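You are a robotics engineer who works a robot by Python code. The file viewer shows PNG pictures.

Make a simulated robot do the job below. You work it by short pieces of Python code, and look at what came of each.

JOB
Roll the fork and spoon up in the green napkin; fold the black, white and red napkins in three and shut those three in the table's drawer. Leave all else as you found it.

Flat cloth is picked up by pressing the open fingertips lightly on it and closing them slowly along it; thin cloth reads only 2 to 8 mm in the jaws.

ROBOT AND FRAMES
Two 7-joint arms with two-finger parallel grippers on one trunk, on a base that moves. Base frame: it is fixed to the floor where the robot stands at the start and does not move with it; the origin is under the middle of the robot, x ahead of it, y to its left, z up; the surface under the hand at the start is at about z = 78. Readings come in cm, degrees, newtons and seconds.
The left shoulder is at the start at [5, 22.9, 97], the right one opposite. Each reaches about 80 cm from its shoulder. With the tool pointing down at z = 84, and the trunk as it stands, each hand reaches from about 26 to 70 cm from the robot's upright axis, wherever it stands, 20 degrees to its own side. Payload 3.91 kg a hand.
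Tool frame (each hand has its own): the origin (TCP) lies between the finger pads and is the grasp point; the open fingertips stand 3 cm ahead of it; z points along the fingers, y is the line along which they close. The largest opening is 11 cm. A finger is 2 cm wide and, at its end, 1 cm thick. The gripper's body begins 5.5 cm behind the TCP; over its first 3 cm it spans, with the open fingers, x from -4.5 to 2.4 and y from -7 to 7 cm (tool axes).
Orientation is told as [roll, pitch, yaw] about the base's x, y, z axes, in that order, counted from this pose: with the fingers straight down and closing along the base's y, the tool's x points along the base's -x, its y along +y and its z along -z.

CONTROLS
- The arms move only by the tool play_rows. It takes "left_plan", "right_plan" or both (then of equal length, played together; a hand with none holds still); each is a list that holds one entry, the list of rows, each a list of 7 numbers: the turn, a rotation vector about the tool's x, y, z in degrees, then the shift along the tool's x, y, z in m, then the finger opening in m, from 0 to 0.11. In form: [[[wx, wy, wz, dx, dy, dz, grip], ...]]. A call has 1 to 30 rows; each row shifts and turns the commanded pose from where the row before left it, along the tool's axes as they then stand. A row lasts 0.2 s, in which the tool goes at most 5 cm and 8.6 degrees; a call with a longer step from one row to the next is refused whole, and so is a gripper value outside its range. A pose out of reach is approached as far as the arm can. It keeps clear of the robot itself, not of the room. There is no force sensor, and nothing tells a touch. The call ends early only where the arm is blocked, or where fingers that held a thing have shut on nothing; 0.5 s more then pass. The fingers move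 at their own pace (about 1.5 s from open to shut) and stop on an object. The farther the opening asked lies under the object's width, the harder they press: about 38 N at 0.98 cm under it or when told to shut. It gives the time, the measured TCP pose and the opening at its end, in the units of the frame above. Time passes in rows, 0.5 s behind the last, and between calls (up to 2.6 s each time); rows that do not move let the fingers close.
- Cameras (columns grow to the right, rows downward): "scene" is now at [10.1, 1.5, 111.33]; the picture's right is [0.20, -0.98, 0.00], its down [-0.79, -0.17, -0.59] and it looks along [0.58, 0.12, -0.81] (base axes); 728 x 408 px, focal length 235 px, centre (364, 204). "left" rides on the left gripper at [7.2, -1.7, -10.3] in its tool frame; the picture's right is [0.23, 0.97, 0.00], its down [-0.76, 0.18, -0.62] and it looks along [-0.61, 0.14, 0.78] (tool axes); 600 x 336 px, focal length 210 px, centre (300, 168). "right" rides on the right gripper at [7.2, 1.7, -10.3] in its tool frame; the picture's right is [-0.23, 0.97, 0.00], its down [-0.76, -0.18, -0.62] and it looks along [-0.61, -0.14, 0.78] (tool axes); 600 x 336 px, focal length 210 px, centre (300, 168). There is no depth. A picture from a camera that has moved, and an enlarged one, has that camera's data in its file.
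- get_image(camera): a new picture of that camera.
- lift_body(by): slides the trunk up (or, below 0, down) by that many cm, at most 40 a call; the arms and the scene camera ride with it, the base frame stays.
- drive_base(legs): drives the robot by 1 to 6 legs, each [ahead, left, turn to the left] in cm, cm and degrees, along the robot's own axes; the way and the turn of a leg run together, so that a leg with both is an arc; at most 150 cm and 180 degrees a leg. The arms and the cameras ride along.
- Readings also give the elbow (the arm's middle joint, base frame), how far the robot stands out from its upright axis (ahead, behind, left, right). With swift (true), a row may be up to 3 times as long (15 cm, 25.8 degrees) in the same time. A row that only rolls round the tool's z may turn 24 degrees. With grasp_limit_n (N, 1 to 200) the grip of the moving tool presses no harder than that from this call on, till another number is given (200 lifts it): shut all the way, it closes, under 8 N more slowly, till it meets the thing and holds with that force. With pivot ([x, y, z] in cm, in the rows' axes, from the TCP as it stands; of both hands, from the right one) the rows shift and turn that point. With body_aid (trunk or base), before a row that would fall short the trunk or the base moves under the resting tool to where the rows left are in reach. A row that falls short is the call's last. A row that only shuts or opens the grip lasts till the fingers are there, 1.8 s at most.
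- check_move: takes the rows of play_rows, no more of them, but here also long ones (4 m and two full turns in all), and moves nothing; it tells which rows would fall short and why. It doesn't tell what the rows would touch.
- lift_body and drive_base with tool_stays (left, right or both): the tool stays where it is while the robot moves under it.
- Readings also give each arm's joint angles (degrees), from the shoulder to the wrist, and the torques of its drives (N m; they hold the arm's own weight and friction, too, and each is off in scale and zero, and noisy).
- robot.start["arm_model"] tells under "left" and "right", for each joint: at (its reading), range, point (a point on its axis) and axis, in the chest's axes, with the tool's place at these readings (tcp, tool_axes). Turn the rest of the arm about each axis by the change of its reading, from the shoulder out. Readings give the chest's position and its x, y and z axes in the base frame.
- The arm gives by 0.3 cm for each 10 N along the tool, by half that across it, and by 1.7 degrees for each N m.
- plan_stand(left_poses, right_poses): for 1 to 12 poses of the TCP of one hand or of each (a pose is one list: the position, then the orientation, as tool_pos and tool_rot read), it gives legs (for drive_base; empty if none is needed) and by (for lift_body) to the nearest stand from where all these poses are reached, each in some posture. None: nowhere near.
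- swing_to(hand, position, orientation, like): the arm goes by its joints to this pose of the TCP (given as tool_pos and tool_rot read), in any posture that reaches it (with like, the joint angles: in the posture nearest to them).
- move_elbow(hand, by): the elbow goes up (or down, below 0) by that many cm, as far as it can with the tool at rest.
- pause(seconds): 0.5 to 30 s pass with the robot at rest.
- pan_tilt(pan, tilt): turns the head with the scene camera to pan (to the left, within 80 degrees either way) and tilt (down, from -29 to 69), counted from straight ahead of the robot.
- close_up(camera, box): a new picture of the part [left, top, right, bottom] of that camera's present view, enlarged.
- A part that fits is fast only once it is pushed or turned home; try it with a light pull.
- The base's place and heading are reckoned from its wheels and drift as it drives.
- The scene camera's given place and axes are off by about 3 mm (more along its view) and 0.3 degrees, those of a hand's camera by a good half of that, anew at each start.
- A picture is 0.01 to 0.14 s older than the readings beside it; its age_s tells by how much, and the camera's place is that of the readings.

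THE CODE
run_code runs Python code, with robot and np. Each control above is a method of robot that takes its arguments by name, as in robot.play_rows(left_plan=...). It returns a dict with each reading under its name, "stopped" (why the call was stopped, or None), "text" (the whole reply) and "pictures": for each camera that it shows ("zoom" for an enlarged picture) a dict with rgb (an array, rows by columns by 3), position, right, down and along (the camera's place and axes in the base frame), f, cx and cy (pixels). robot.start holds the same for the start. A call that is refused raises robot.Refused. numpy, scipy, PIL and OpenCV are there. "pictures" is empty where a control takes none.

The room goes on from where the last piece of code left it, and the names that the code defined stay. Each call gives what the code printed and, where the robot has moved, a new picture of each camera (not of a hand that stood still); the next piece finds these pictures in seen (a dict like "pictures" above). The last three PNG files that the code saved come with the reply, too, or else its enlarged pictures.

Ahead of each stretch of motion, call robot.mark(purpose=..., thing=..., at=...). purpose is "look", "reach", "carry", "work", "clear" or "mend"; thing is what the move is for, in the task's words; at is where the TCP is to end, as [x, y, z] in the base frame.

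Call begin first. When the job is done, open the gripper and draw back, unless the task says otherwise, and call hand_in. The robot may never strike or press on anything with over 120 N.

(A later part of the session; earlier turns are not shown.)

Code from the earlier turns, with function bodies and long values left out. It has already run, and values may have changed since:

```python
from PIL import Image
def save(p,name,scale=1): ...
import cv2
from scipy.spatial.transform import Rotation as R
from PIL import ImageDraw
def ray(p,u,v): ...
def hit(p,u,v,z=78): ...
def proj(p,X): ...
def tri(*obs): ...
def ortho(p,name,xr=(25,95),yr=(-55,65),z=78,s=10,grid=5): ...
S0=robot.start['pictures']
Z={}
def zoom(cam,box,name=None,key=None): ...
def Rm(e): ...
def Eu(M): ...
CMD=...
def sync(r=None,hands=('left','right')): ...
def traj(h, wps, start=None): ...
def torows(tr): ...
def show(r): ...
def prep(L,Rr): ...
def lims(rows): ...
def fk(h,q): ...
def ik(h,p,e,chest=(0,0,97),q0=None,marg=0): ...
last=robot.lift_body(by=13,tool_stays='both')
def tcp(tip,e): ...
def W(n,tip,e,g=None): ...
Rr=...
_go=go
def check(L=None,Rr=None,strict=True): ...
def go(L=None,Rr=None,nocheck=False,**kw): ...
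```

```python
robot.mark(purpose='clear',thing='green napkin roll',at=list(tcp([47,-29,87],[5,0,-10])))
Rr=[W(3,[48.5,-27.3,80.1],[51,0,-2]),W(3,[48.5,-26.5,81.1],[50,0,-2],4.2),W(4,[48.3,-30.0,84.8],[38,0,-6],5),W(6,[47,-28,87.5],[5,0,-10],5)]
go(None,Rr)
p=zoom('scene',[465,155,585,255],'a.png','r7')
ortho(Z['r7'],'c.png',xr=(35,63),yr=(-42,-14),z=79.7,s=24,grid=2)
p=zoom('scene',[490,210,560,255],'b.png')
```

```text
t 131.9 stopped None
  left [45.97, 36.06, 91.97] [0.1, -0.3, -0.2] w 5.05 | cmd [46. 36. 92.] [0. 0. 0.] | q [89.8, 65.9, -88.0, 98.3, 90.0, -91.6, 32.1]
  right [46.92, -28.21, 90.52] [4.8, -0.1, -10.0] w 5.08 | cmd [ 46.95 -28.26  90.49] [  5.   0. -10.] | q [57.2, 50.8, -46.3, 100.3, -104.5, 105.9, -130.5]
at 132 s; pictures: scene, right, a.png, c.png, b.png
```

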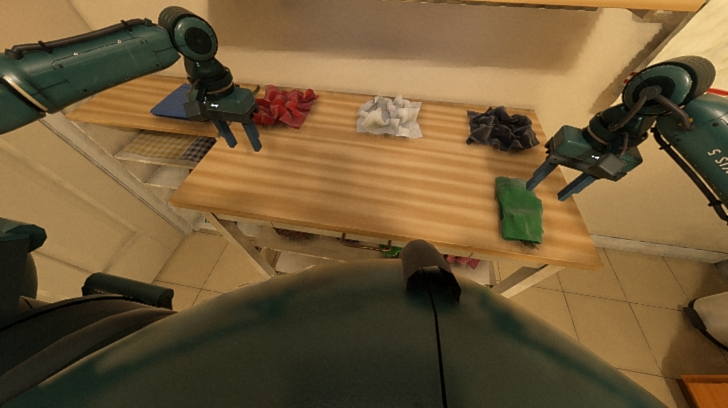

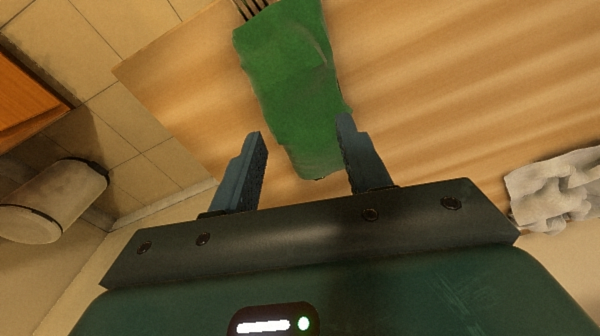

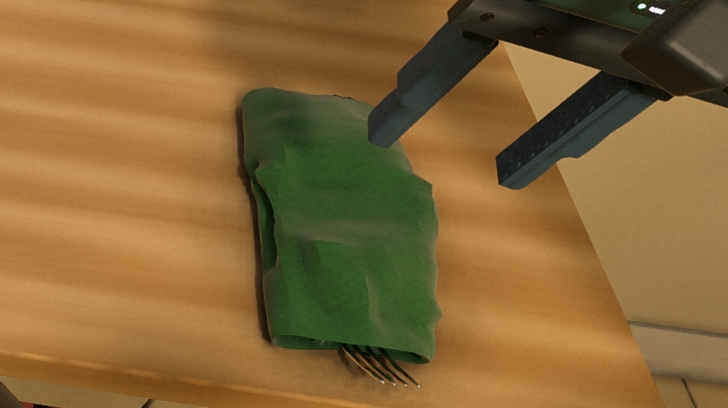

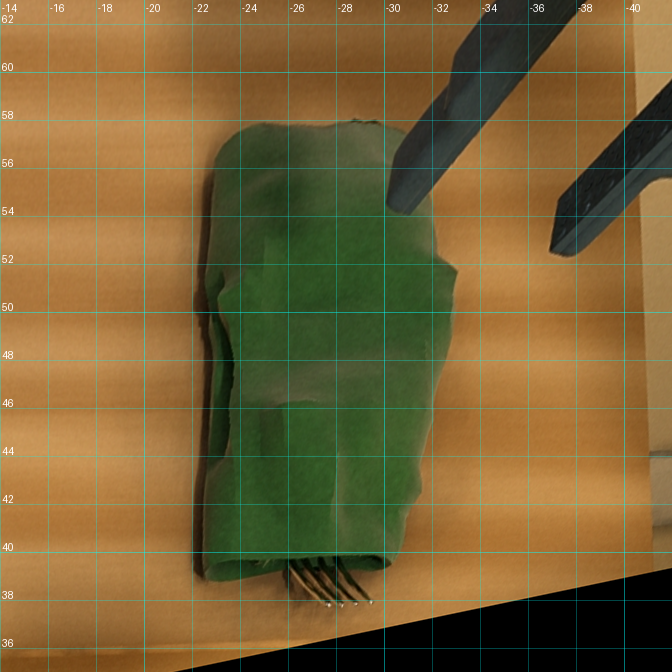

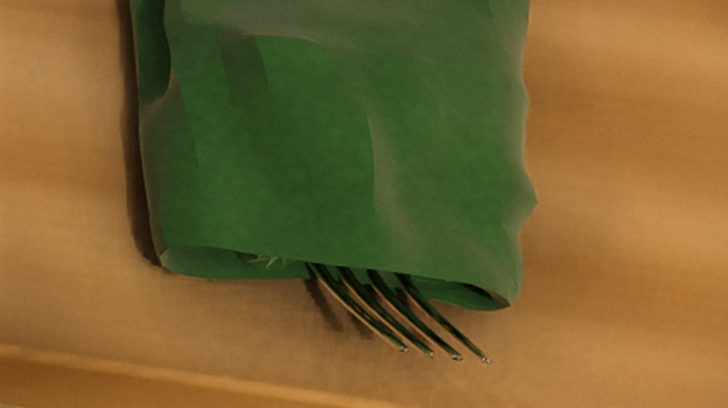

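```python
Rp=seen['right'];F=Z['r7']
p=zoom('right',[140,0,480,190],'a.png','r7R')
ims=[ortho(q,None,xr=(35,63),yr=(-41,-15),z=79.5,s=22) for q in(F,p)]
Wd=Image.new('RGB',(ims[0].width*2,ims[0].height)); Wd.paste(ims[0],(0,0));Wd.paste(ims[1],(ims[0].width,0));Wd.save('b.png')
ortho(p,'c.png',xr=(35,63),yr=(-41,-15),z=79.5,s=24,grid=2)
print(Rp['position'])
```

```text
[ 39.87 -26.09 100.96]
at 132 s; pictures: a.png, b.png, c.png
```

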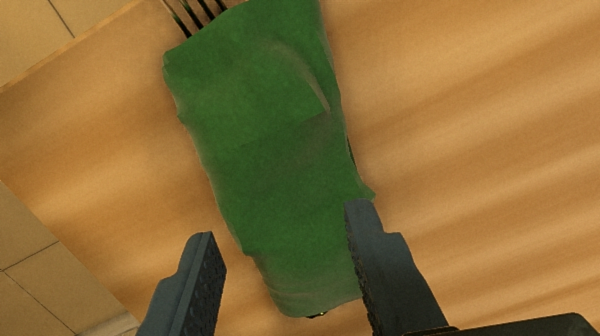

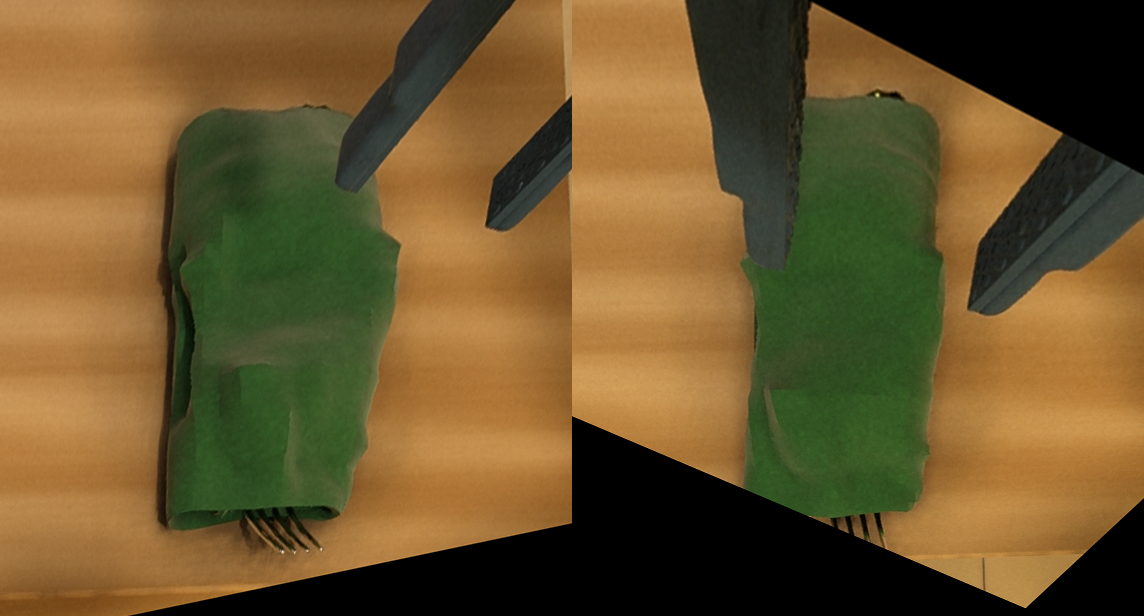

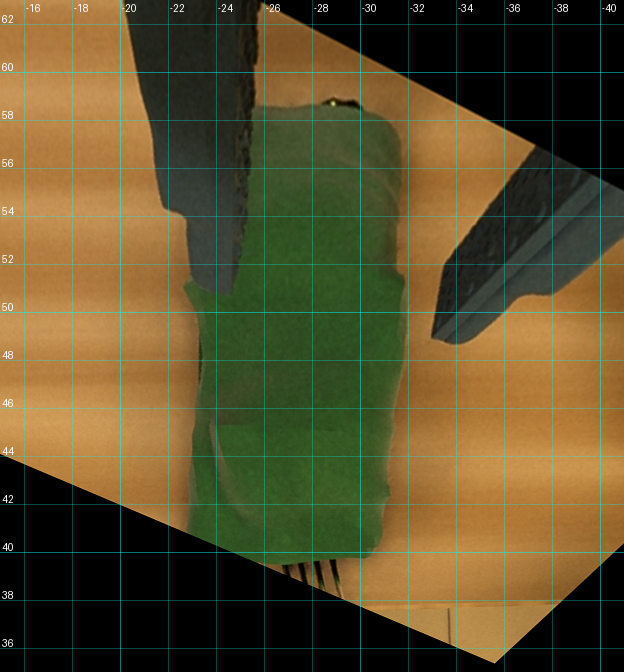

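```python
save(Z['handleR'],'a.png')
p=zoom('scene',[230,200,510,290],'b.png','drS')
p=zoom('scene',[455,90,555,160],'c.png','blackS')
print({k:v for k,v in Z['handleR'].items() if k!='rgb'})
```

```text
{'position': array([31.77, 20.82, 91.52]), 'right': array([0.2191, 0.9738, 0.0596]), 'down': array([ 0.5756, -0.1784,  0.798 ]), 'along': array([ 0.7878, -0.1405, -0.5997]), 'f': 521.3, 'cx': 648.4, 'cy': 418.1, 'age_s': 0.037}
at 132 s; pictures: a.png, b.png, c.png
```

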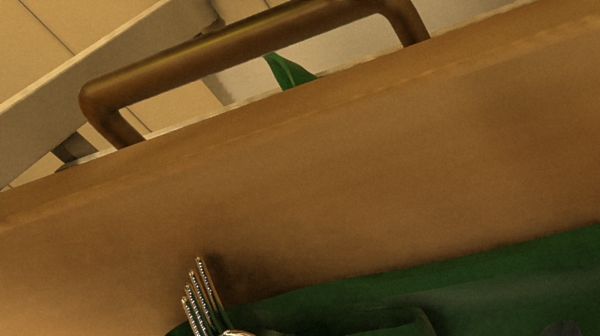

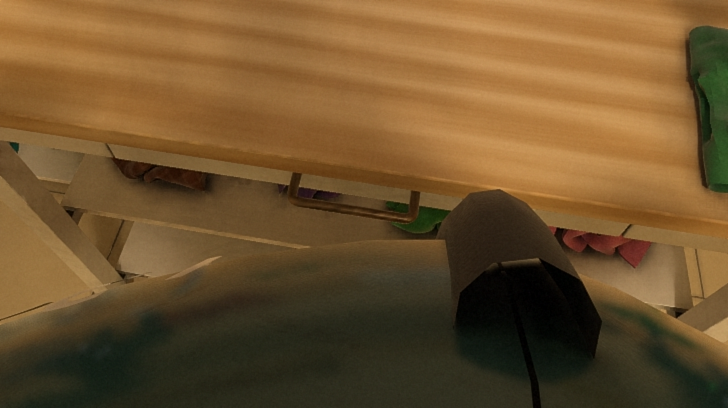

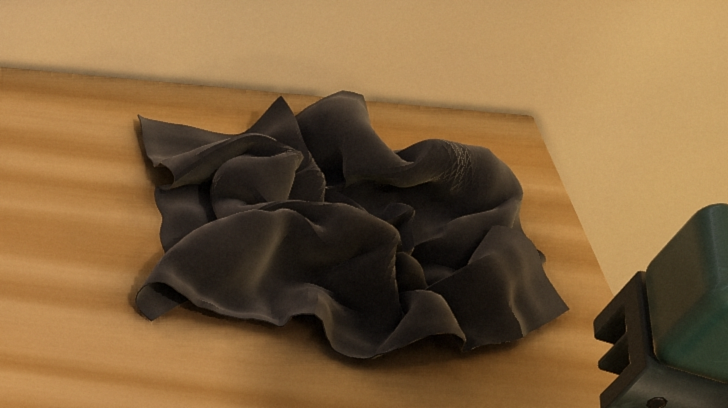

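```python
D0=dict(S0['scene']); D0.update(f=598.8,cx=323.2,cy=188.7)
D1=Z['drS'];H=Z['handleR']
print('handle R',tri((D0,399,237),(D1,413,218),(H,93,100)))
print('handle L',tri((D0,257,218),(D1,293,201),(H,393,3)))
print('gap L bottom',tri((D0,49,177),(D1,113,157)),'gap R bottom',tri((D0,645,264),(D1,621,236)))
print('table edge',[hit(D1,u,v,77.9).round(1) for u,v in[(5,113),(300,152),(720,215)]])
print('table back', hit(Z['blackS'],5,68,77.9).round(1),hit(Z['blackS'],533,116,77.9).round(1))
B=Z['blackS']
for n,(u,v),z in [('b NR',(568,309),78.2),('b NL',(152,320),78.2),('b FL',(138,116),81)]: print(n,hit(B,u,v,z).round(1))
p=zoom('scene',[340,86,440,142],'a.png','whiteS')
p=zoom('scene',[235,78,335,134],'b.png','redS')
r=robot.get_image(camera='scene'); S2=r['pictures']['scene']
ortho(S2,'c.png',xr=(30,100),yr=(-50,62),z=78,s=10)
```

```text
handle R (array([35.86,  0.7 , 70.16]), [0.16, 0.2, 0.35])
handle L (array([35.71, 12.5 , 69.59]), [0.1, 0.06, 0.1])
gap L bottom (array([38.33, 33.85, 66.28]), [0.02, 0.02]) gap R bottom (array([ 40.63, -20.64,  65.5 ]), [0.01, 0.01])
table edge [array([35. , 39.2, 77.9]), array([36.5, 11.4, 77.9]), array([ 37.8, -24.1,  77.9])]
table back [ 93.6 -10.2  77.9] [ 94.8 -40.9  77.9]
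b NR [ 76.1 -38.7  78.2]
b NL [ 70.8 -17.7  78.2]
b FL [ 84.7 -16.7  81. ]
at 132 s; pictures: a.png, b.png, c.png
```

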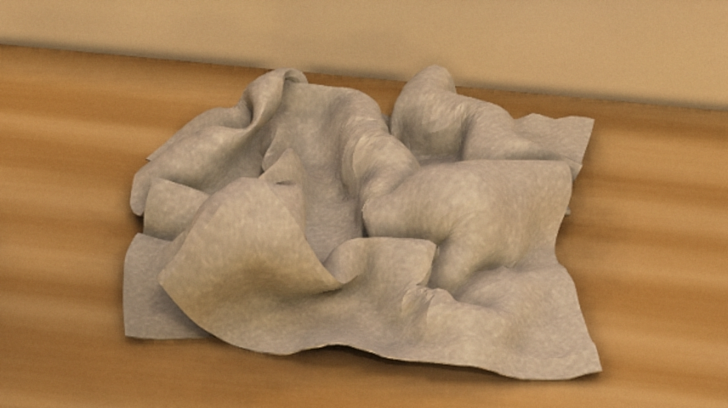

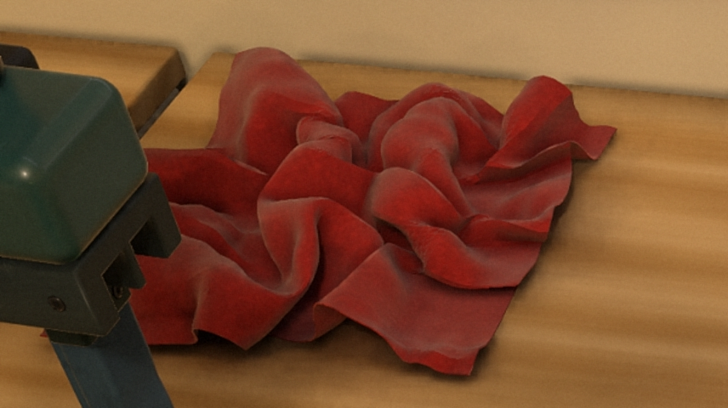

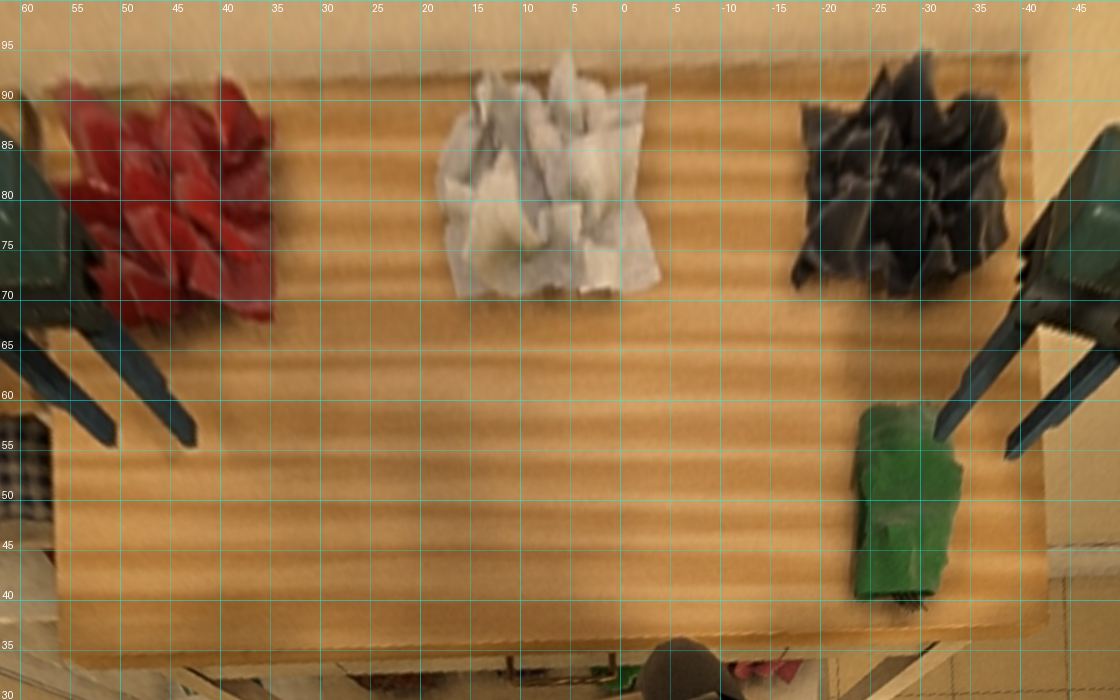

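```python
robot.mark(purpose='look',thing='shelf above the napkins',at=list(CMD['right']['p']))
last=robot.pan_tilt(pan=4,tilt=38)
r=robot.get_image(camera='scene'); S3=r['pictures']['scene']; save(S3,'a.png',1.6)
print({k:v for k,v in S3.items() if k!='rgb'})
```

```text
{'position': array([ 11.54,   0.6 , 126.58]), 'right': array([ 0.0696, -0.9976,  0.    ]), 'down': array([-0.6141, -0.0428, -0.7881]), 'along': array([ 0.7862,  0.0548, -0.6155]), 'f': 234.8, 'cx': 364.0, 'cy': 204.0, 'age_s': 0.028}
at 133 s; pictures: scene, a.png
```

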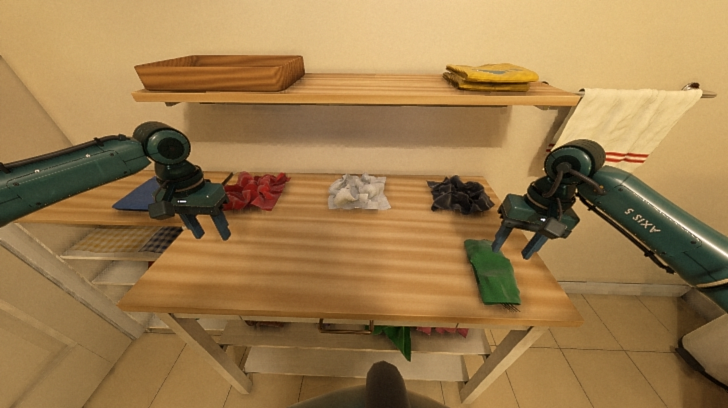

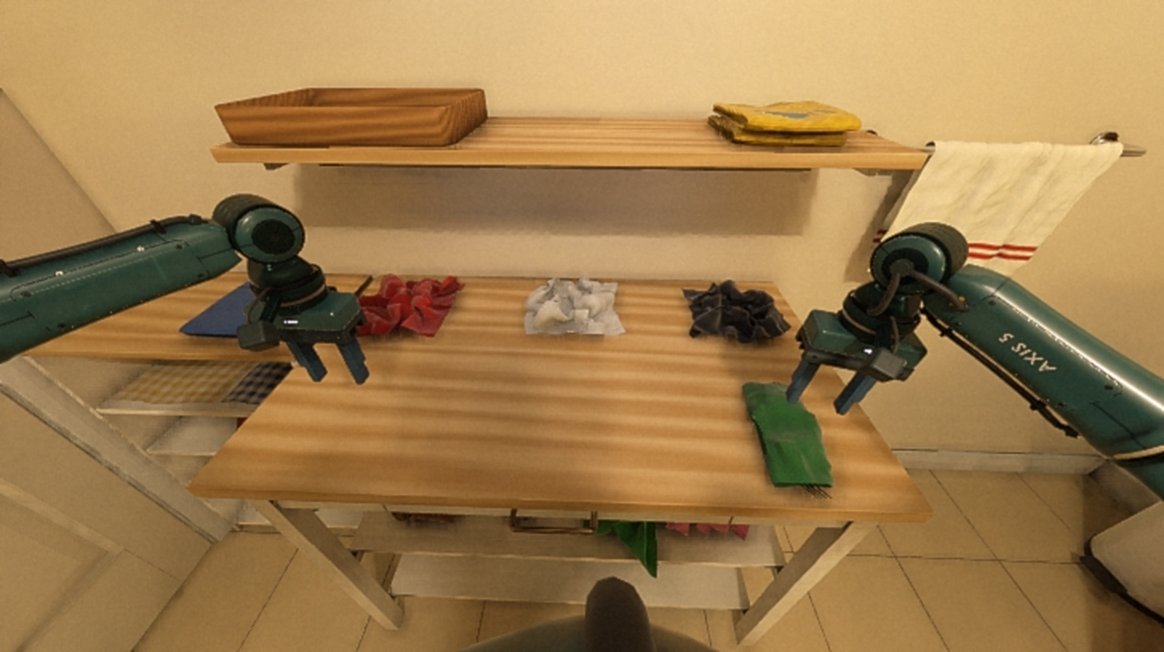

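```python
p=zoom('scene',[300,55,460,145],'a.png','shelf')
def hitx(p,u,v,x):
    o,d=ray(p,u,v); return o+d*(x-o[0])/d[0]
for xw in(93.5,95):
    b=hitx(S3,380,73.5,xw); print('back',b.round(1),'front top',hit(S3,380,95.5,b[2]).round(1)); xf=hit(S3,380,95.5,b[2])[0]; print('front bottom',hitx(S3,380,104,xf).round(1))
print('front corner tri',tri((S3,578,96),(S2,704,0)))
p=zoom('scene',[300,305,480,385],'b.png','lowS')
save(dict(rgb=S0['scene']['rgb'][190:270,330:510]),'c.png',4)
```

```text
back [ 93.5   1.4 113.7] front top [ 66.5   0.9 113.7]
front bottom [ 66.5   0.9 112. ]
back [ 95.    1.4 113.5] front top [ 67.5   0.9 113.5]
front bottom [ 67.5   0.9 111.7]
front corner tri (array([ 83.64, -52.72, 110.44]), [0.13, 0.13])
at 133 s; pictures: a.png, b.png, c.png
```

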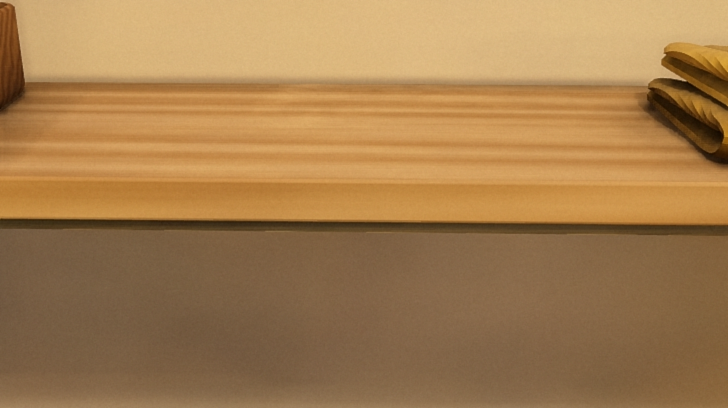

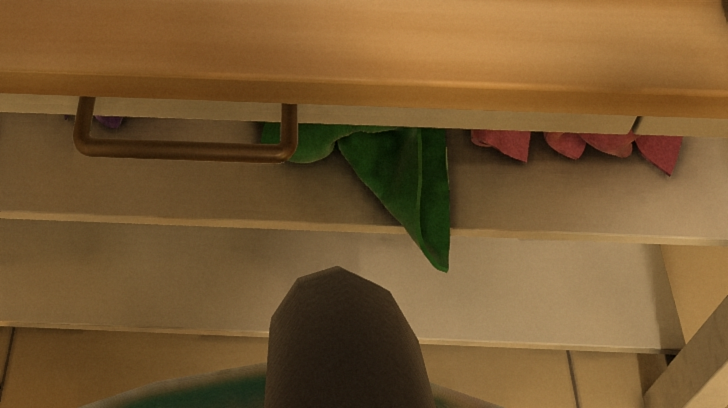

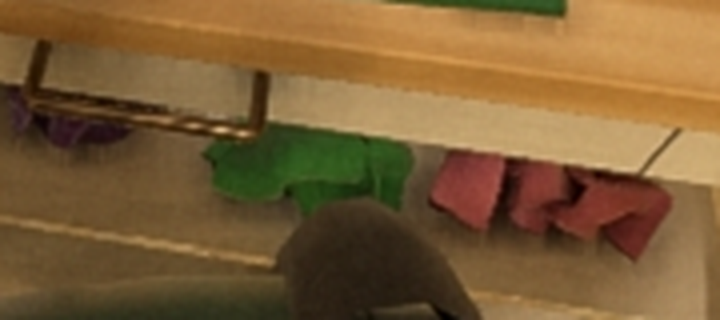

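```python
for lp,rp in [([72,15,81,0,0,0],[73,-2.5,81,0,0,0]),([82,15,81,0,0,0],[82,-2.5,81,0,0,0]),([90,15,81,0,0,0],[90,-2.5,81,0,0,0])]:
    r=robot.plan_stand(left_poses=[lp],right_poses=[rp]); print(r['text'][:300])
def one(h,p,e,n=12):
    tr=traj(h,[(n,p,e,None)])
    r=robot.check_move(**{h+'_plan':[torows(tr)]}); return r['text'][:330]
for y in(10,):
  for x in(28,24,20,16,12,8):
    print(x,y,one('left',[x,y,70],[0,0,-90]))
```

```text
legs: None
by: None
legs: None
by: None
legs: None
by: None
28 10 every row is in reach
24 10 every row is in reach
20 10 left hand would fall short: row 12 (row 12: the arm would meet the robot's body; short by 0.4 cm and 1.0 degrees; the last pose is in reach with the trunk moved by -5.0 cm; with body_aid the robot looks for a place from which the rows are in reach)
16 10 left hand would fall short: row 11, 12 (row 11: the arm would meet the robot's body; short by 2.1 cm and 4.0 degrees; no clear posture reaches the last pose from here; it does with the base -7.1 cm ahead and 7.1 to the left; with body_aid the robot looks for a place from which the rows are in reach)
12 10 left hand would fall short: row 11, 12 (row 11: the arm would meet the robot's body; short by 4.0 cm and 8.0 degrees; no clear posture reaches the last pose from here; it does with the base -10.0 cm ahead and 0.0 to the left; with body_aid the robot looks for a place from which the rows are in reach)
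8 10 left hand would fall short: row 7, 8, 9, 10 (row 7: joint 4 at its end (1 is at the shoulder); short by 0.9 cm and 1.0 degrees; no clear posture reaches the last pose from here; it does with the base -14.1 cm ahead and 14.1 to the left; with body_aid the robot looks for a place from which the rows are in reach)
at 133 s; pictures: scene
```

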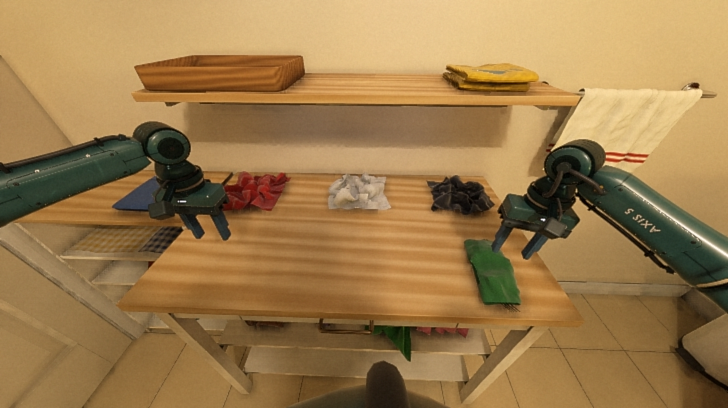

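```python
for x in(62,66,70,74,78,82,86):
    r=robot.plan_stand(left_poses=[[x,15,81,0,0,0]]); print(x,r['text'][:200].replace('\n',' '))
for lp,rp in [([72,15,81,0,-25,0],[73,-2.5,81,0,-25,0]),([55,15,81,0,0,0],[55,-2.5,81,0,0,0])]:
    r=robot.plan_stand(left_poses=[lp],right_poses=[rp]); print(r['text'][:300].replace('\n',' '))
def two(h,p0,p,e,n=10):
    tr=traj(h,[(8,p0,e,None),(n,p,e,None)])
    r=robot.check_move(**{h+'_plan':[torows(tr)]}); return r['text'][:170]
for z in(76,62,54,46,40):
    print(z,two('left',[32,10,z],[12,10,z],[0,0,-90]))
```

```text
62 legs: [[7.5, 0.0, 0.0], [0.0, 0.0, -15.0]] by: 0.0
66 legs: [[7.5, 0.0, 0.0], [0.0, 0.0, -15.0]] by: 0.0
70 legs: [[7.5, 0.0, 0.0], [0.0, 0.0, -30.0]] by: 0.0
74 legs: [[7.5, 0.0, 0.0], [0.0, 0.0, -30.0]] by: -10.0
78 legs: [[7.5, 7.5, 0.0], [0.0, 0.0, -60.0]] by: 0.0
82 legs: [[7.5, 7.5, 0.0], [0.0, 0.0, -60.0]] by: -10.0
86 legs: [[7.5, 7.5, 0.0], [0.0, 0.0, -60.0]] by: -10.0
legs: [[7.5, 7.5, 0.0]] by: -10.0
legs: [[7.5, 0.0, 0.0]] by: 0.0
76 left hand would fall short: row 17, 18 (row 17: joint 4 at its end (1 is at the shoulder); short by 2.2 cm and 0.0 degrees; no clear posture reaches the last pose from he
62 left hand would fall short: row 14, 15, 16, 17, 18 (row 14: the arm would meet the robot's body; short by 1.6 cm and 0.0 degrees; no clear posture reaches the last pose f
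54 left hand would fall short: row 12, 13, 14, 15, 16, 17, 18 (row 12: the arm would meet the robot's body; short by 1.7 cm and 0.0 degrees; no clear posture reaches the las
46 left hand would fall short: row 9, 10, 11, 12, 13, 14, 15, 16, 17, 18 (row 9: the arm would meet the robot's body; short by 1.8 cm and 0.0 degrees; no clear posture reach
40 left hand would fall short: row 8, 9, 10, 11, 12, 13, 14, 15, 16, 17, 18 (row 8: the arm would meet the robot's body; short by 0.6 cm and 1.0 degrees; no clear posture re
at 133 s; pictures: scene
```

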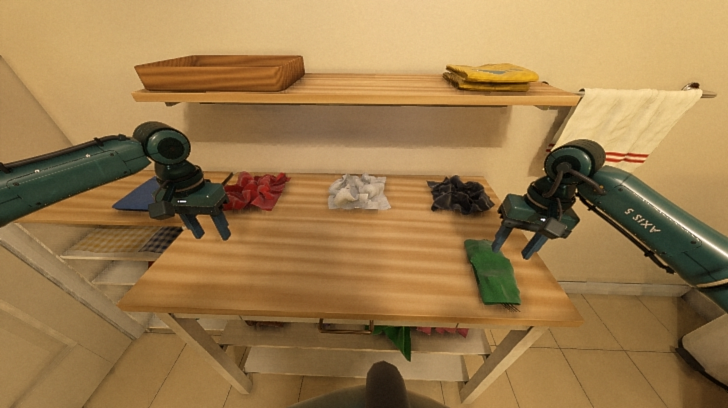

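```python
def ikb(h,p,e,base=None,zc=None,q0=None):
    b=base or last['robot x, y, heading']; zc=zc or last['chest position'][2]
    Rz=R.from_euler('z',-b[2],degrees=True).as_matrix()
    pp=Rz@(np.array(p,float)-np.array([b[0]-0.33,b[1]+0.21,0])); ee=Eu(Rz@Rm(e))
    return ik(h,pp,ee,(0,0,zc),q0)
Wz=Z['whiteS']
print(hit(Wz,601,372,78.1).round(1),hit(Wz,575,285,78.3).round(1),hit(Wz,125,337,78.1).round(1),hit(Wz,124,265,78.3).round(1),hit(Wz,200,338,78.1).round(1))
b=[7.6,6.8,2.3]
for h,tip,e in [('right',[73,-2.5,78.1],[0,-20,2]),('left',[72,15,78.1],[0,-20,2]),('right',[52,-11,119],[0,-50,2]),('left',[52,25,119],[0,-50,2]),('right',[78,-11,87],[0,-40,2]),('left',[78,25,87],[0,-40,2])]:
    print(h,tip,ikb(h,tcp(tip,e),e,b,q0=[85,40,-92,90,-92,85,-120] if h=='right' else None))
robot.mark(purpose='reach',thing='white napkin',at=[70,-3,84])
last=robot.drive_base(legs=[[7.3,7.0,2.2]]); sync(); show(last); print(last['robot x, y, heading'],last['chest position'],last['stands out'])
```

```text
[71.8 -4.  78.1] [77.4 -2.5 78.3] [70.  16.2 78.1] [74.7 17.3 78.3] [70.6 13.  78.1]
right [73, -2.5, 78.1] (array([  81.,   18.,  -97.,   59., -108.,   64., -132.]), 0.0, array([ 35., -30., 105.]))
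left [72, 15, 78.1] (array([ 80.,   8., -94.,  53.,  70., -66.,  50.]), 0.0, array([ 35.,  25., 104.]))
right [52, -11, 119] (array([ 119.,   53.,  -70.,  124.,  -99.,  100., -112.]), 0.0, array([ 22., -46., 120.]))
left [52, 25, 119] (array([ 118.,   46.,  -72.,  121.,   78., -100.,   71.]), 0.0, array([ 25.,  44., 122.]))
right [78, -11, 87] (array([  86.,   34.,  -95.,   74., -122.,   54., -127.]), 0.0, array([ 32., -38., 108.]))
left [78, 25, 87] (array([ 83.,  24., -90.,  67.,  55., -57.,  53.]), 0.0, array([ 34.,  34., 107.]))
t 134.6 stopped None
  left [51.83, 44.48, 91.99] [0.2, 0.1, 1.7] w 5.05 | cmd [51.83 44.48 91.99] [0.2 0.1 1.7] | q [89.8, 65.6, -88.0, 98.0, 90.1, -92.0, 32.1]
  right [55.06, -19.68, 90.45] [4.8, 0.0, -7.9] w 5.08 | cmd [ 55.06 -19.68  90.45] [ 4.8  0.  -7.9] | q [57.1, 50.9, -46.3, 100.3, -104.5, 105.8, -130.6]
[7.43, 6.93, 2.0] [7.19, 6.92, 110.02] [52.0, 30.0, 56.0, 54.0]
at 135 s; pictures: scene, right, left
```

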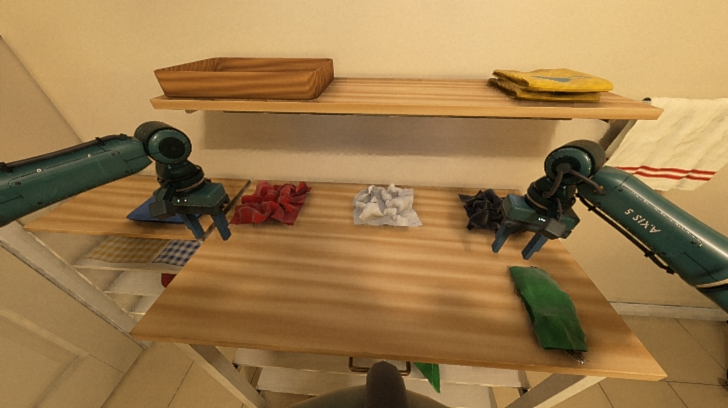

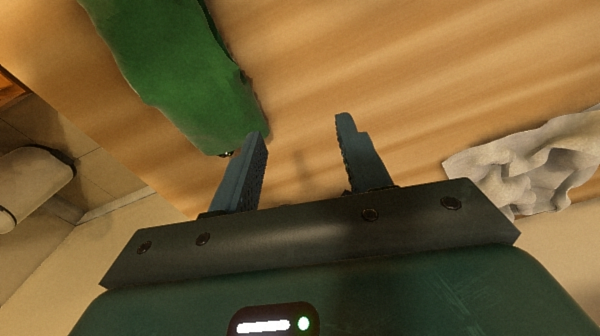

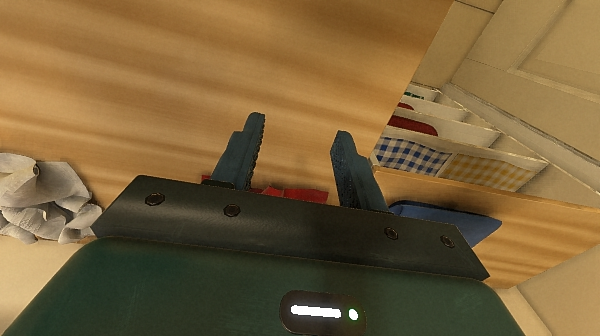

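```python
S4=seen['scene']
print('shelf corner',tri((S3,133,94),(S4,151,100)),tri((S3,579,98),(S4,661,110)))
robot.mark(purpose='reach',thing='white napkin',at=list(tcp([72.5,-3.2,81],[0,-18,2])))
L=[W(8,[61,28,83],[0,-14,2],3.8),W(6,[69,18.5,81.5],[0,-18,2],3.8)]
Rr=[W(7,[64,-9,83],[0,-13,0],3.8),W(7,[72,-3.2,81],[0,-18,2],3.8)]
go(L,Rr)
zoom('right',[200,20,440,200],'a.png','wR'); zoom('left',[160,20,400,200],'b.png','wL')
```

```text
shelf corner (array([ 71.79,  63.94, 111.82]), [0.03, 0.03]) (array([ 70.24, -43.11, 113.16]), [0.1, 0.1])
t 137.9 stopped None
  left [68.17, 18.45, 84.37] [0.2, -18.0, 2.2] w 3.74 | cmd [68.07 18.47 84.35] [  0. -18.   2.] | q [81.9, 18.4, -90.9, 67.9, 69.7, -72.8, 53.0]
  right [71.01, -3.16, 83.93] [0.2, -17.9, 1.8] w 3.89 | cmd [71.07 -3.23 83.85] [  0. -18.   2.] | q [68.7, 16.9, -65.3, 62.5, -127.8, 81.8, -139.8]
at 138 s; pictures: scene, right, left, a.png, b.png
```

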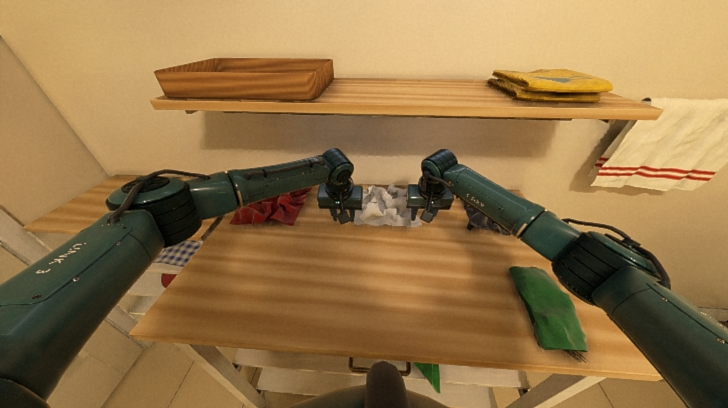

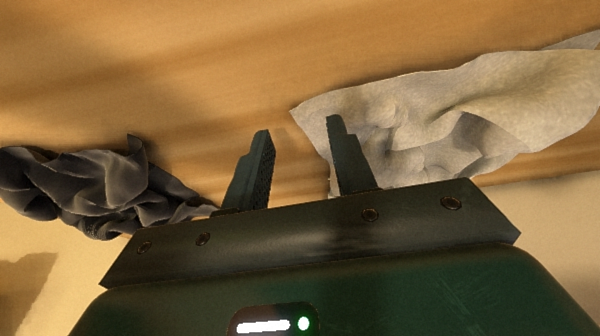

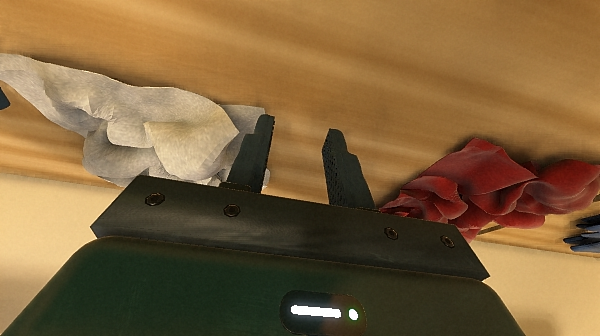

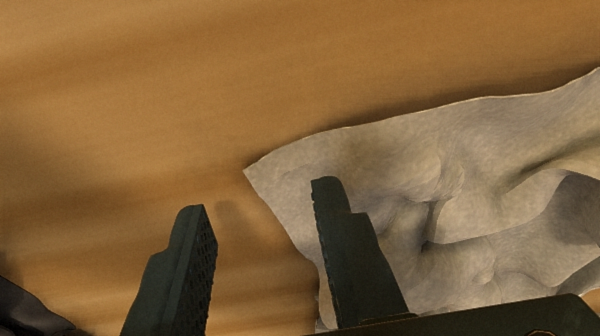

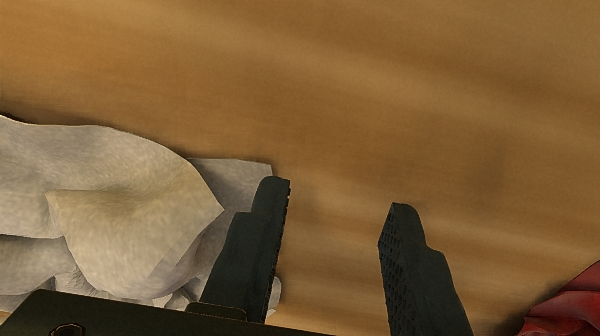

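```python
Rz_=Z['wR'];Lz=Z['wL']
print('NR',hit(Rz_,244,171,78.2).round(2),'side',hit(Rz_,300,250,78.2).round(2),'near',hit(Rz_,320,133,78.3).round(2),tri((Rz_,244,171),(Z['whiteS'],601,372)))
print('NL',hit(Lz,271,164,78.2).round(2),tri((Lz,271,164),(Z['whiteS'],125,337)),'fold tip',tri((Lz,224,210),(Z['whiteS'],160,280)))
c=hit(Rz_,244,171,78.2)
x=c[0]+1.6; y=c[1]+0.3+1.0
robot.mark(purpose='reach',thing='white napkin',at=list(tcp([x,y,78.1],[0,-18,4])))
go(Rr=[W(4,[x,y,78.1],[3,-18,4],3.8),(1,None,None,None),W(7,[x,y+0.1,78.05],[1,-18,4],0),(1,None,None,None)],grasp_limit_n=30)
zoom('right',[200,20,440,200],'a.png')
```

```text
NR [72.29 -3.73 78.2 ] side [78.64 -1.93 78.2 ] near [71.06 -0.34 78.3 ] (array([73.58, -4.07, 76.73]), [0.12, 0.12])
NL [70.7  15.66 78.2 ] (array([70.09, 15.93, 78.41]), [0.4, 0.4]) fold tip (array([69.94, 14.49, 81.63]), [0.36, 0.36])
t 140.7 stopped None
  left [68.09, 18.51, 84.4] [0.2, -18.0, 2.2] w 3.74 | cmd [68.07 18.47 84.35] [  0. -18.   2.] | q [81.9, 18.5, -90.8, 68.1, 69.6, -72.8, 53.0]
  right [73.07, -2.37, 81.36] [1.0, -18.5, 4.2] w 0.17 | cmd [72.97 -2.45 80.9 ] [  1. -18.   4.] | q [68.7, 12.4, -66.2, 51.8, -127.2, 75.1, -146.5]
at 141 s; pictures: scene, right, a.png
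```

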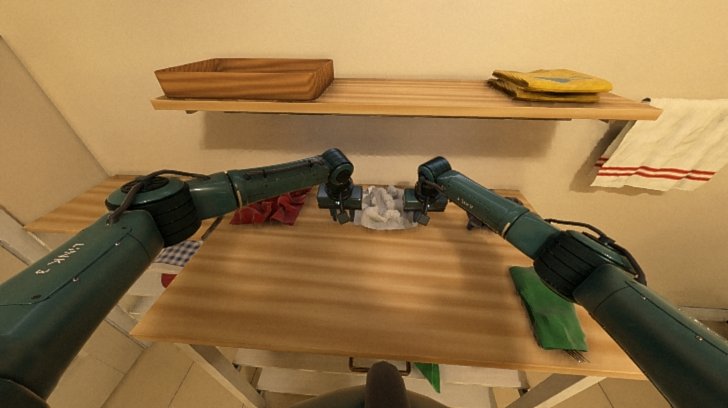

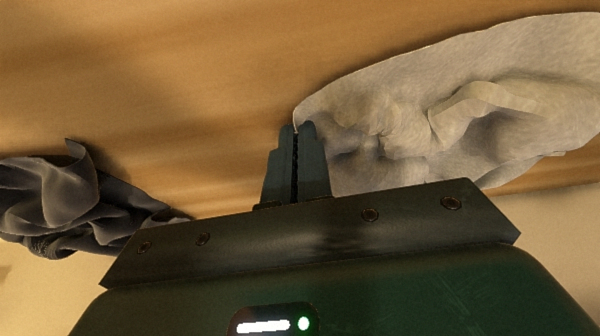

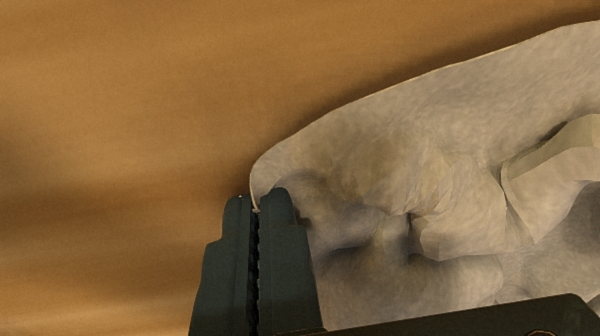

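```python
robot.mark(purpose='work',thing='white napkin',at=list(tcp([70,-11,81.5],[0,-18,2])))
go(Rr=[W(3,[73.3,-4,80.8],[0,-18,3]),W(6,[70.5,-11,81.5],[0,-18,2])],L=[(3,None,None,None),W(6,[70.2,15.5,82],[0,-18,2])])
zoom('left',[130,20,400,220],'b.png','wL'); zoom('scene',[330,170,470,250],'a.png','wS')
```

```text
t 143.1 stopped None
  left [69.34, 15.51, 84.89] [0.2, -18.0, 2.2] w 3.74 | cmd [69.27 15.47 84.85] [  0. -18.   2.] | q [82.2, 12.3, -89.9, 61.0, 69.9, -73.6, 51.8]
  right [69.59, -10.95, 84.41] [0.0, -17.8, 1.8] w 0.17 | cmd [ 69.57 -11.03  84.35] [  0. -18.   2.] | q [66.2, 29.3, -62.8, 72.6, -125.0, 83.0, -143.0]
at 143 s; pictures: scene, right, left, b.png, a.png
```

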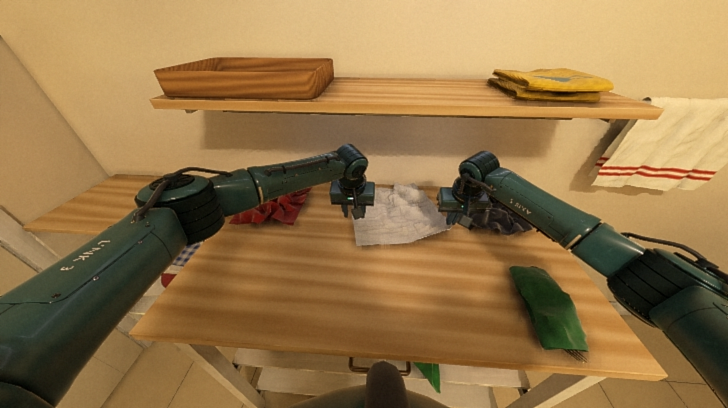

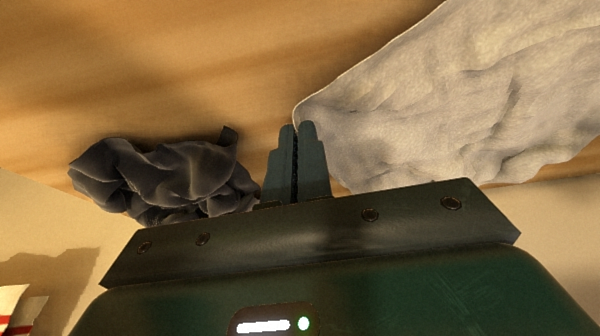

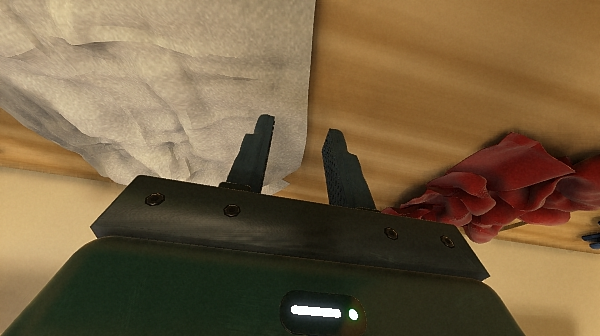

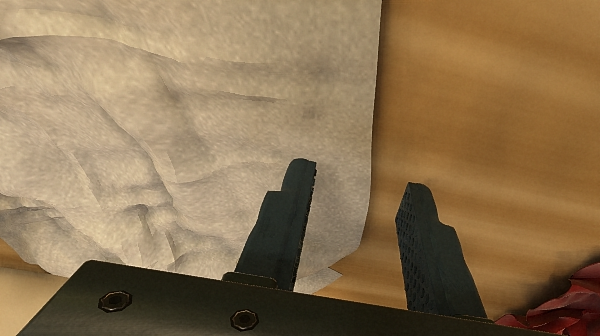

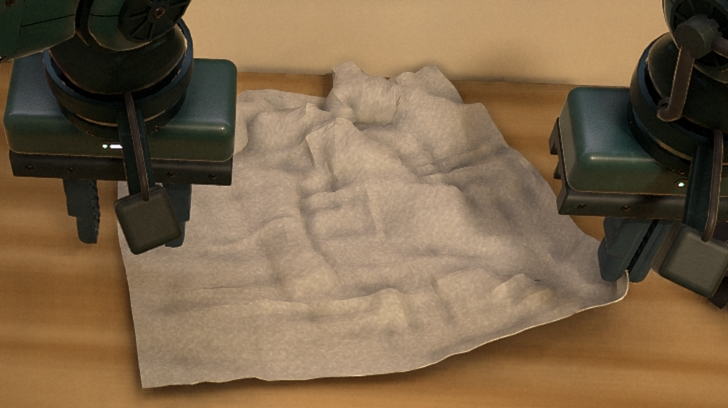

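```python
P=Z['wS']
for n,(u,v),z in [('NL',(143,387),78.2),('side',(128,280),78.2),('side2',(118,200),78.2),('near',(260,379),78.2),('near2',(400,372),78.4),('near3',(520,335),79.8)]: print(n,hit(P,u,v,z).round(1))
print(hit(seen['left'],315,2,78.2).round(1),hit(seen['left'],307,100,78.2).round(1))
ortho(P,'a.png',xr=(55,97),yr=(-18,24),z=78.3,s=18,grid=2)
```

```text
NL [61.6 14.4 78.2]
side [69.8 16.4 78.2]
side2 [77.1 18.1 78.2]
near [62.8  8.3 78.2]
near2 [63.9  0.8 78.4]
near3 [66.  -5.5 79.8]
[63.9 14.5 78.2] [70.4 16.  78.2]
at 143 s; pictures: a.png
```

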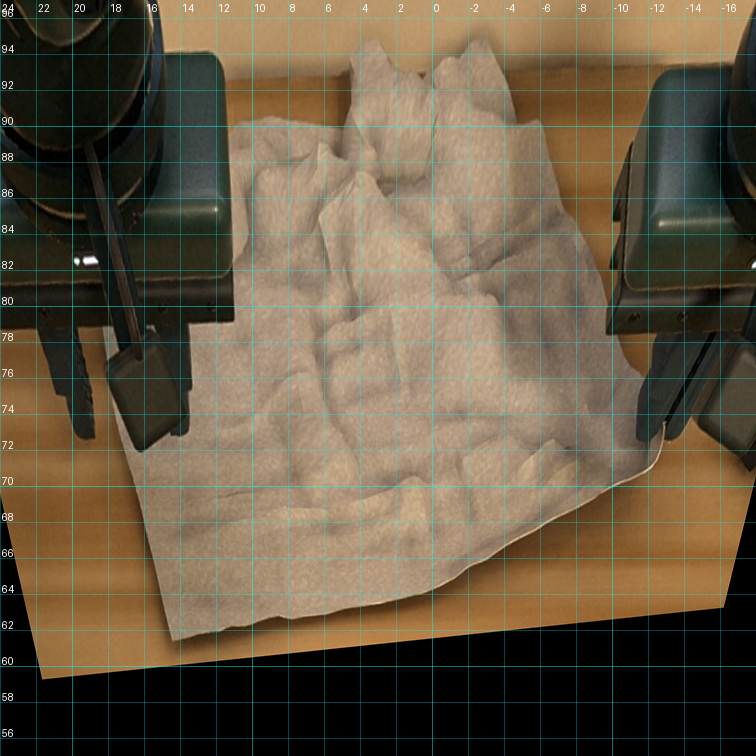

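```python
def rot2(a): a=np.radians(a); return np.array([np.cos(a),np.sin(a),0]),np.array([-np.sin(a),np.cos(a),0])
ex,ey=rot2(12); c=np.array([61.6,14.2,0])
p0=c+1.6*ex-1.1*ey; p1=p0-1.2*ey
robot.mark(purpose='reach',thing='white napkin',at=list(tcp([p1[0],p1[1],78.15],[0,-10,12])))
go(L=[W(5,[p0[0],p0[1],80.5],[-3,-10,12],3.7),W(3,[p0[0],p0[1],78.2],[-4,-10,12]),(1,None,None,None),W(7,[p1[0],p1[1],78.15],[-1,-10,12],0),(1,None,None,None)],grasp_limit_n=30)
zoom('left',[180,20,420,200],'b.png','wL'); zoom('scene',[320,175,470,260],'a.png','wS')
```

```text
t 146.6 stopped None
  left [63.14, 12.21, 81.55] [-1.4, -10.2, 12.1] w 0.17 | cmd [63.12 12.23 81.1 ] [ -1. -10.  12.] | q [78.6, 11.7, -90.3, 68.7, 71.5, -78.5, 68.9]
  right [69.57, -10.94, 84.46] [0.0, -17.9, 1.8] w 0.17 | cmd [ 69.57 -11.03  84.35] [  0. -18.   2.] | q [66.2, 29.2, -62.9, 72.5, -125.0, 82.9, -143.0]
at 147 s; pictures: scene, left, b.png, a.png
```

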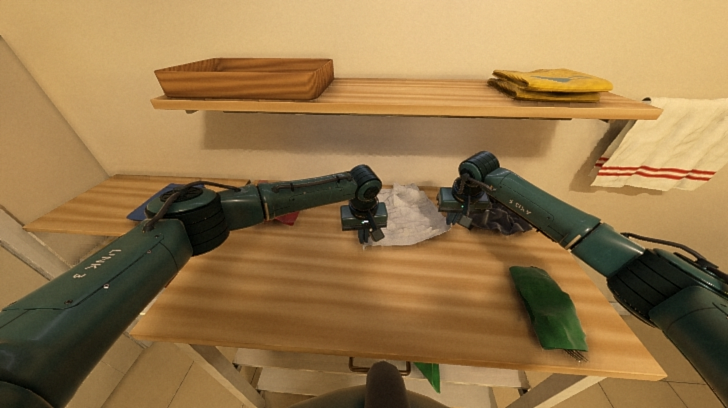

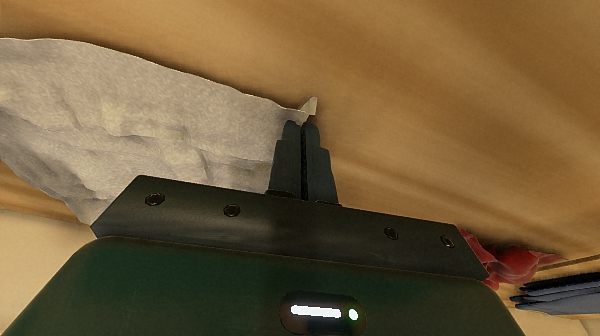

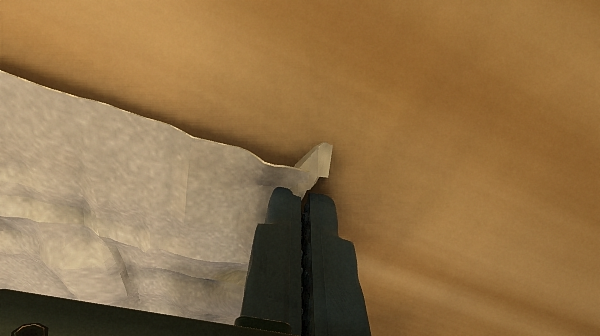

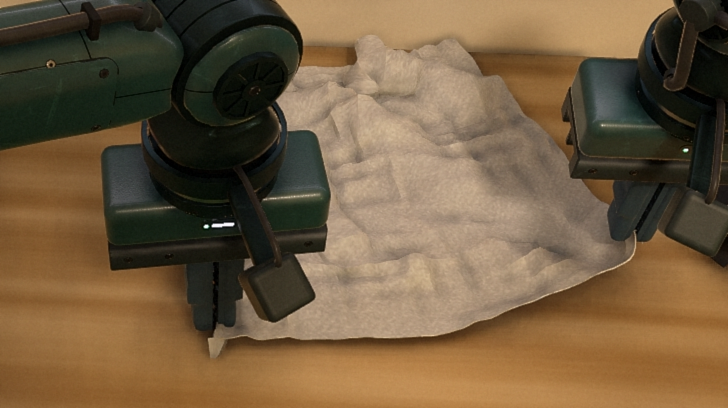

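```python
TH=2.3; EU,EV=rot2(TH); O=np.array([36.6,6.8,0])
def T(u,v,z): return O+u*EU+v*EV+np.array([0,0,z])
def UV(p): d=np.array(p,float)-O; return np.array([d@EU,d@EV,d[2]]).round(1)
def WW(n,u,vc,half,z,pitch,g=None,yaw=0):
    return W(n,T(u,vc+half,z),[0,pitch,TH+yaw],g),W(n,T(u,vc-half,z),[0,pitch,TH+yaw],g)
def both(ws,**kw): return go([w[0] for w in ws],[w[1] for w in ws],**kw)
def orthoT(p,name,ur=(-3,40),vr=(-25,25),z=78.2,s=18,grid=2):
    us=ur[1]-np.arange(int((ur[1]-ur[0])*s))/s; vs=vr[1]-np.arange(int((vr[1]-vr[0])*s))/s
    U,V=np.meshgrid(us,vs,indexing='ij'); P=O+U[...,None]*EU+V[...,None]*EV+np.array([0,0,z])
    uv=proj(p,P).astype(np.float32)
    im=Image.fromarray(cv2.remap(np.asarray(p['rgb']).astype(np.uint8),uv[...,0]-.5,uv[...,1]-.5,cv2.INTER_CUBIC))
    d=ImageDraw.Draw(im,'RGBA')
    for x in range(int(np.ceil(ur[0]/grid)*grid),int(ur[1])+1,grid):
        r_=(ur[1]-x)*s; d.line([(0,r_),(im.width,r_)],fill=(0,255,255,45 if x%10 else 120)); d.text((2,r_-11),str(x),fill=(255,255,255,255))
    for y in range(int(np.ceil(vr[0]/grid)*grid),int(vr[1])+1,grid):
        c=(vr[1]-y)*s; d.line([(c,0),(c,im.height)],fill=(0,255,255,45 if y%10 else 120)); d.text((c+2,2),str(y),fill=(255,255,255,255))
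    im.save(name)
def look(ur=(-3,40),vr=(-25,25),z=78.2,key='S',s=18):
    sc=robot.get_image(camera='scene')['pictures']['scene']
    uv=proj(sc,np.array([T(u,v,z) for u in ur for v in vr]))
    lo=np.clip(uv.min(0),0,[727,407]);hi=np.clip(uv.max(0),1,[728,408])
    p=zoom('scene',[lo[0],lo[1],hi[0],hi[1]],'a.png',key); orthoT(p,'b.png',ur,vr,z,s); return p
print(UV(tcp([63.3,12.1,78.3],[0,0,0])),UV([70.5,-11,81.5]))
robot.mark(purpose='work',thing='white napkin',at=list(T(2,0,90)))
both([WW(6,22,-4,12.0,83,-12),WW(8,10,-1,12.2,86,-3),WW(6,2,0,12.2,87,5)])
look()
```

```text
[26.9  4.2 81.3] [ 33.2 -19.1  81.5]
t 151.1 stopped None
  left [38.43, 19.11, 90.05] [-0.1, 4.9, 2.1] w 0.17 | cmd [38.37 19.08 89.99] [0.  5.  2.3] | q [84.4, 39.3, -86.3, 127.4, 91.5, -92.8, 88.2]
  right [39.33, -5.29, 89.97] [0.0, 5.0, 2.4] w 0.17 | cmd [39.35 -5.3  89.99] [0.  5.  2.3] | q [73.6, 42.7, -74.9, 128.9, -92.1, 100.9, -95.4]
at 151 s; pictures: scene, right, left, a.png, b.png
```

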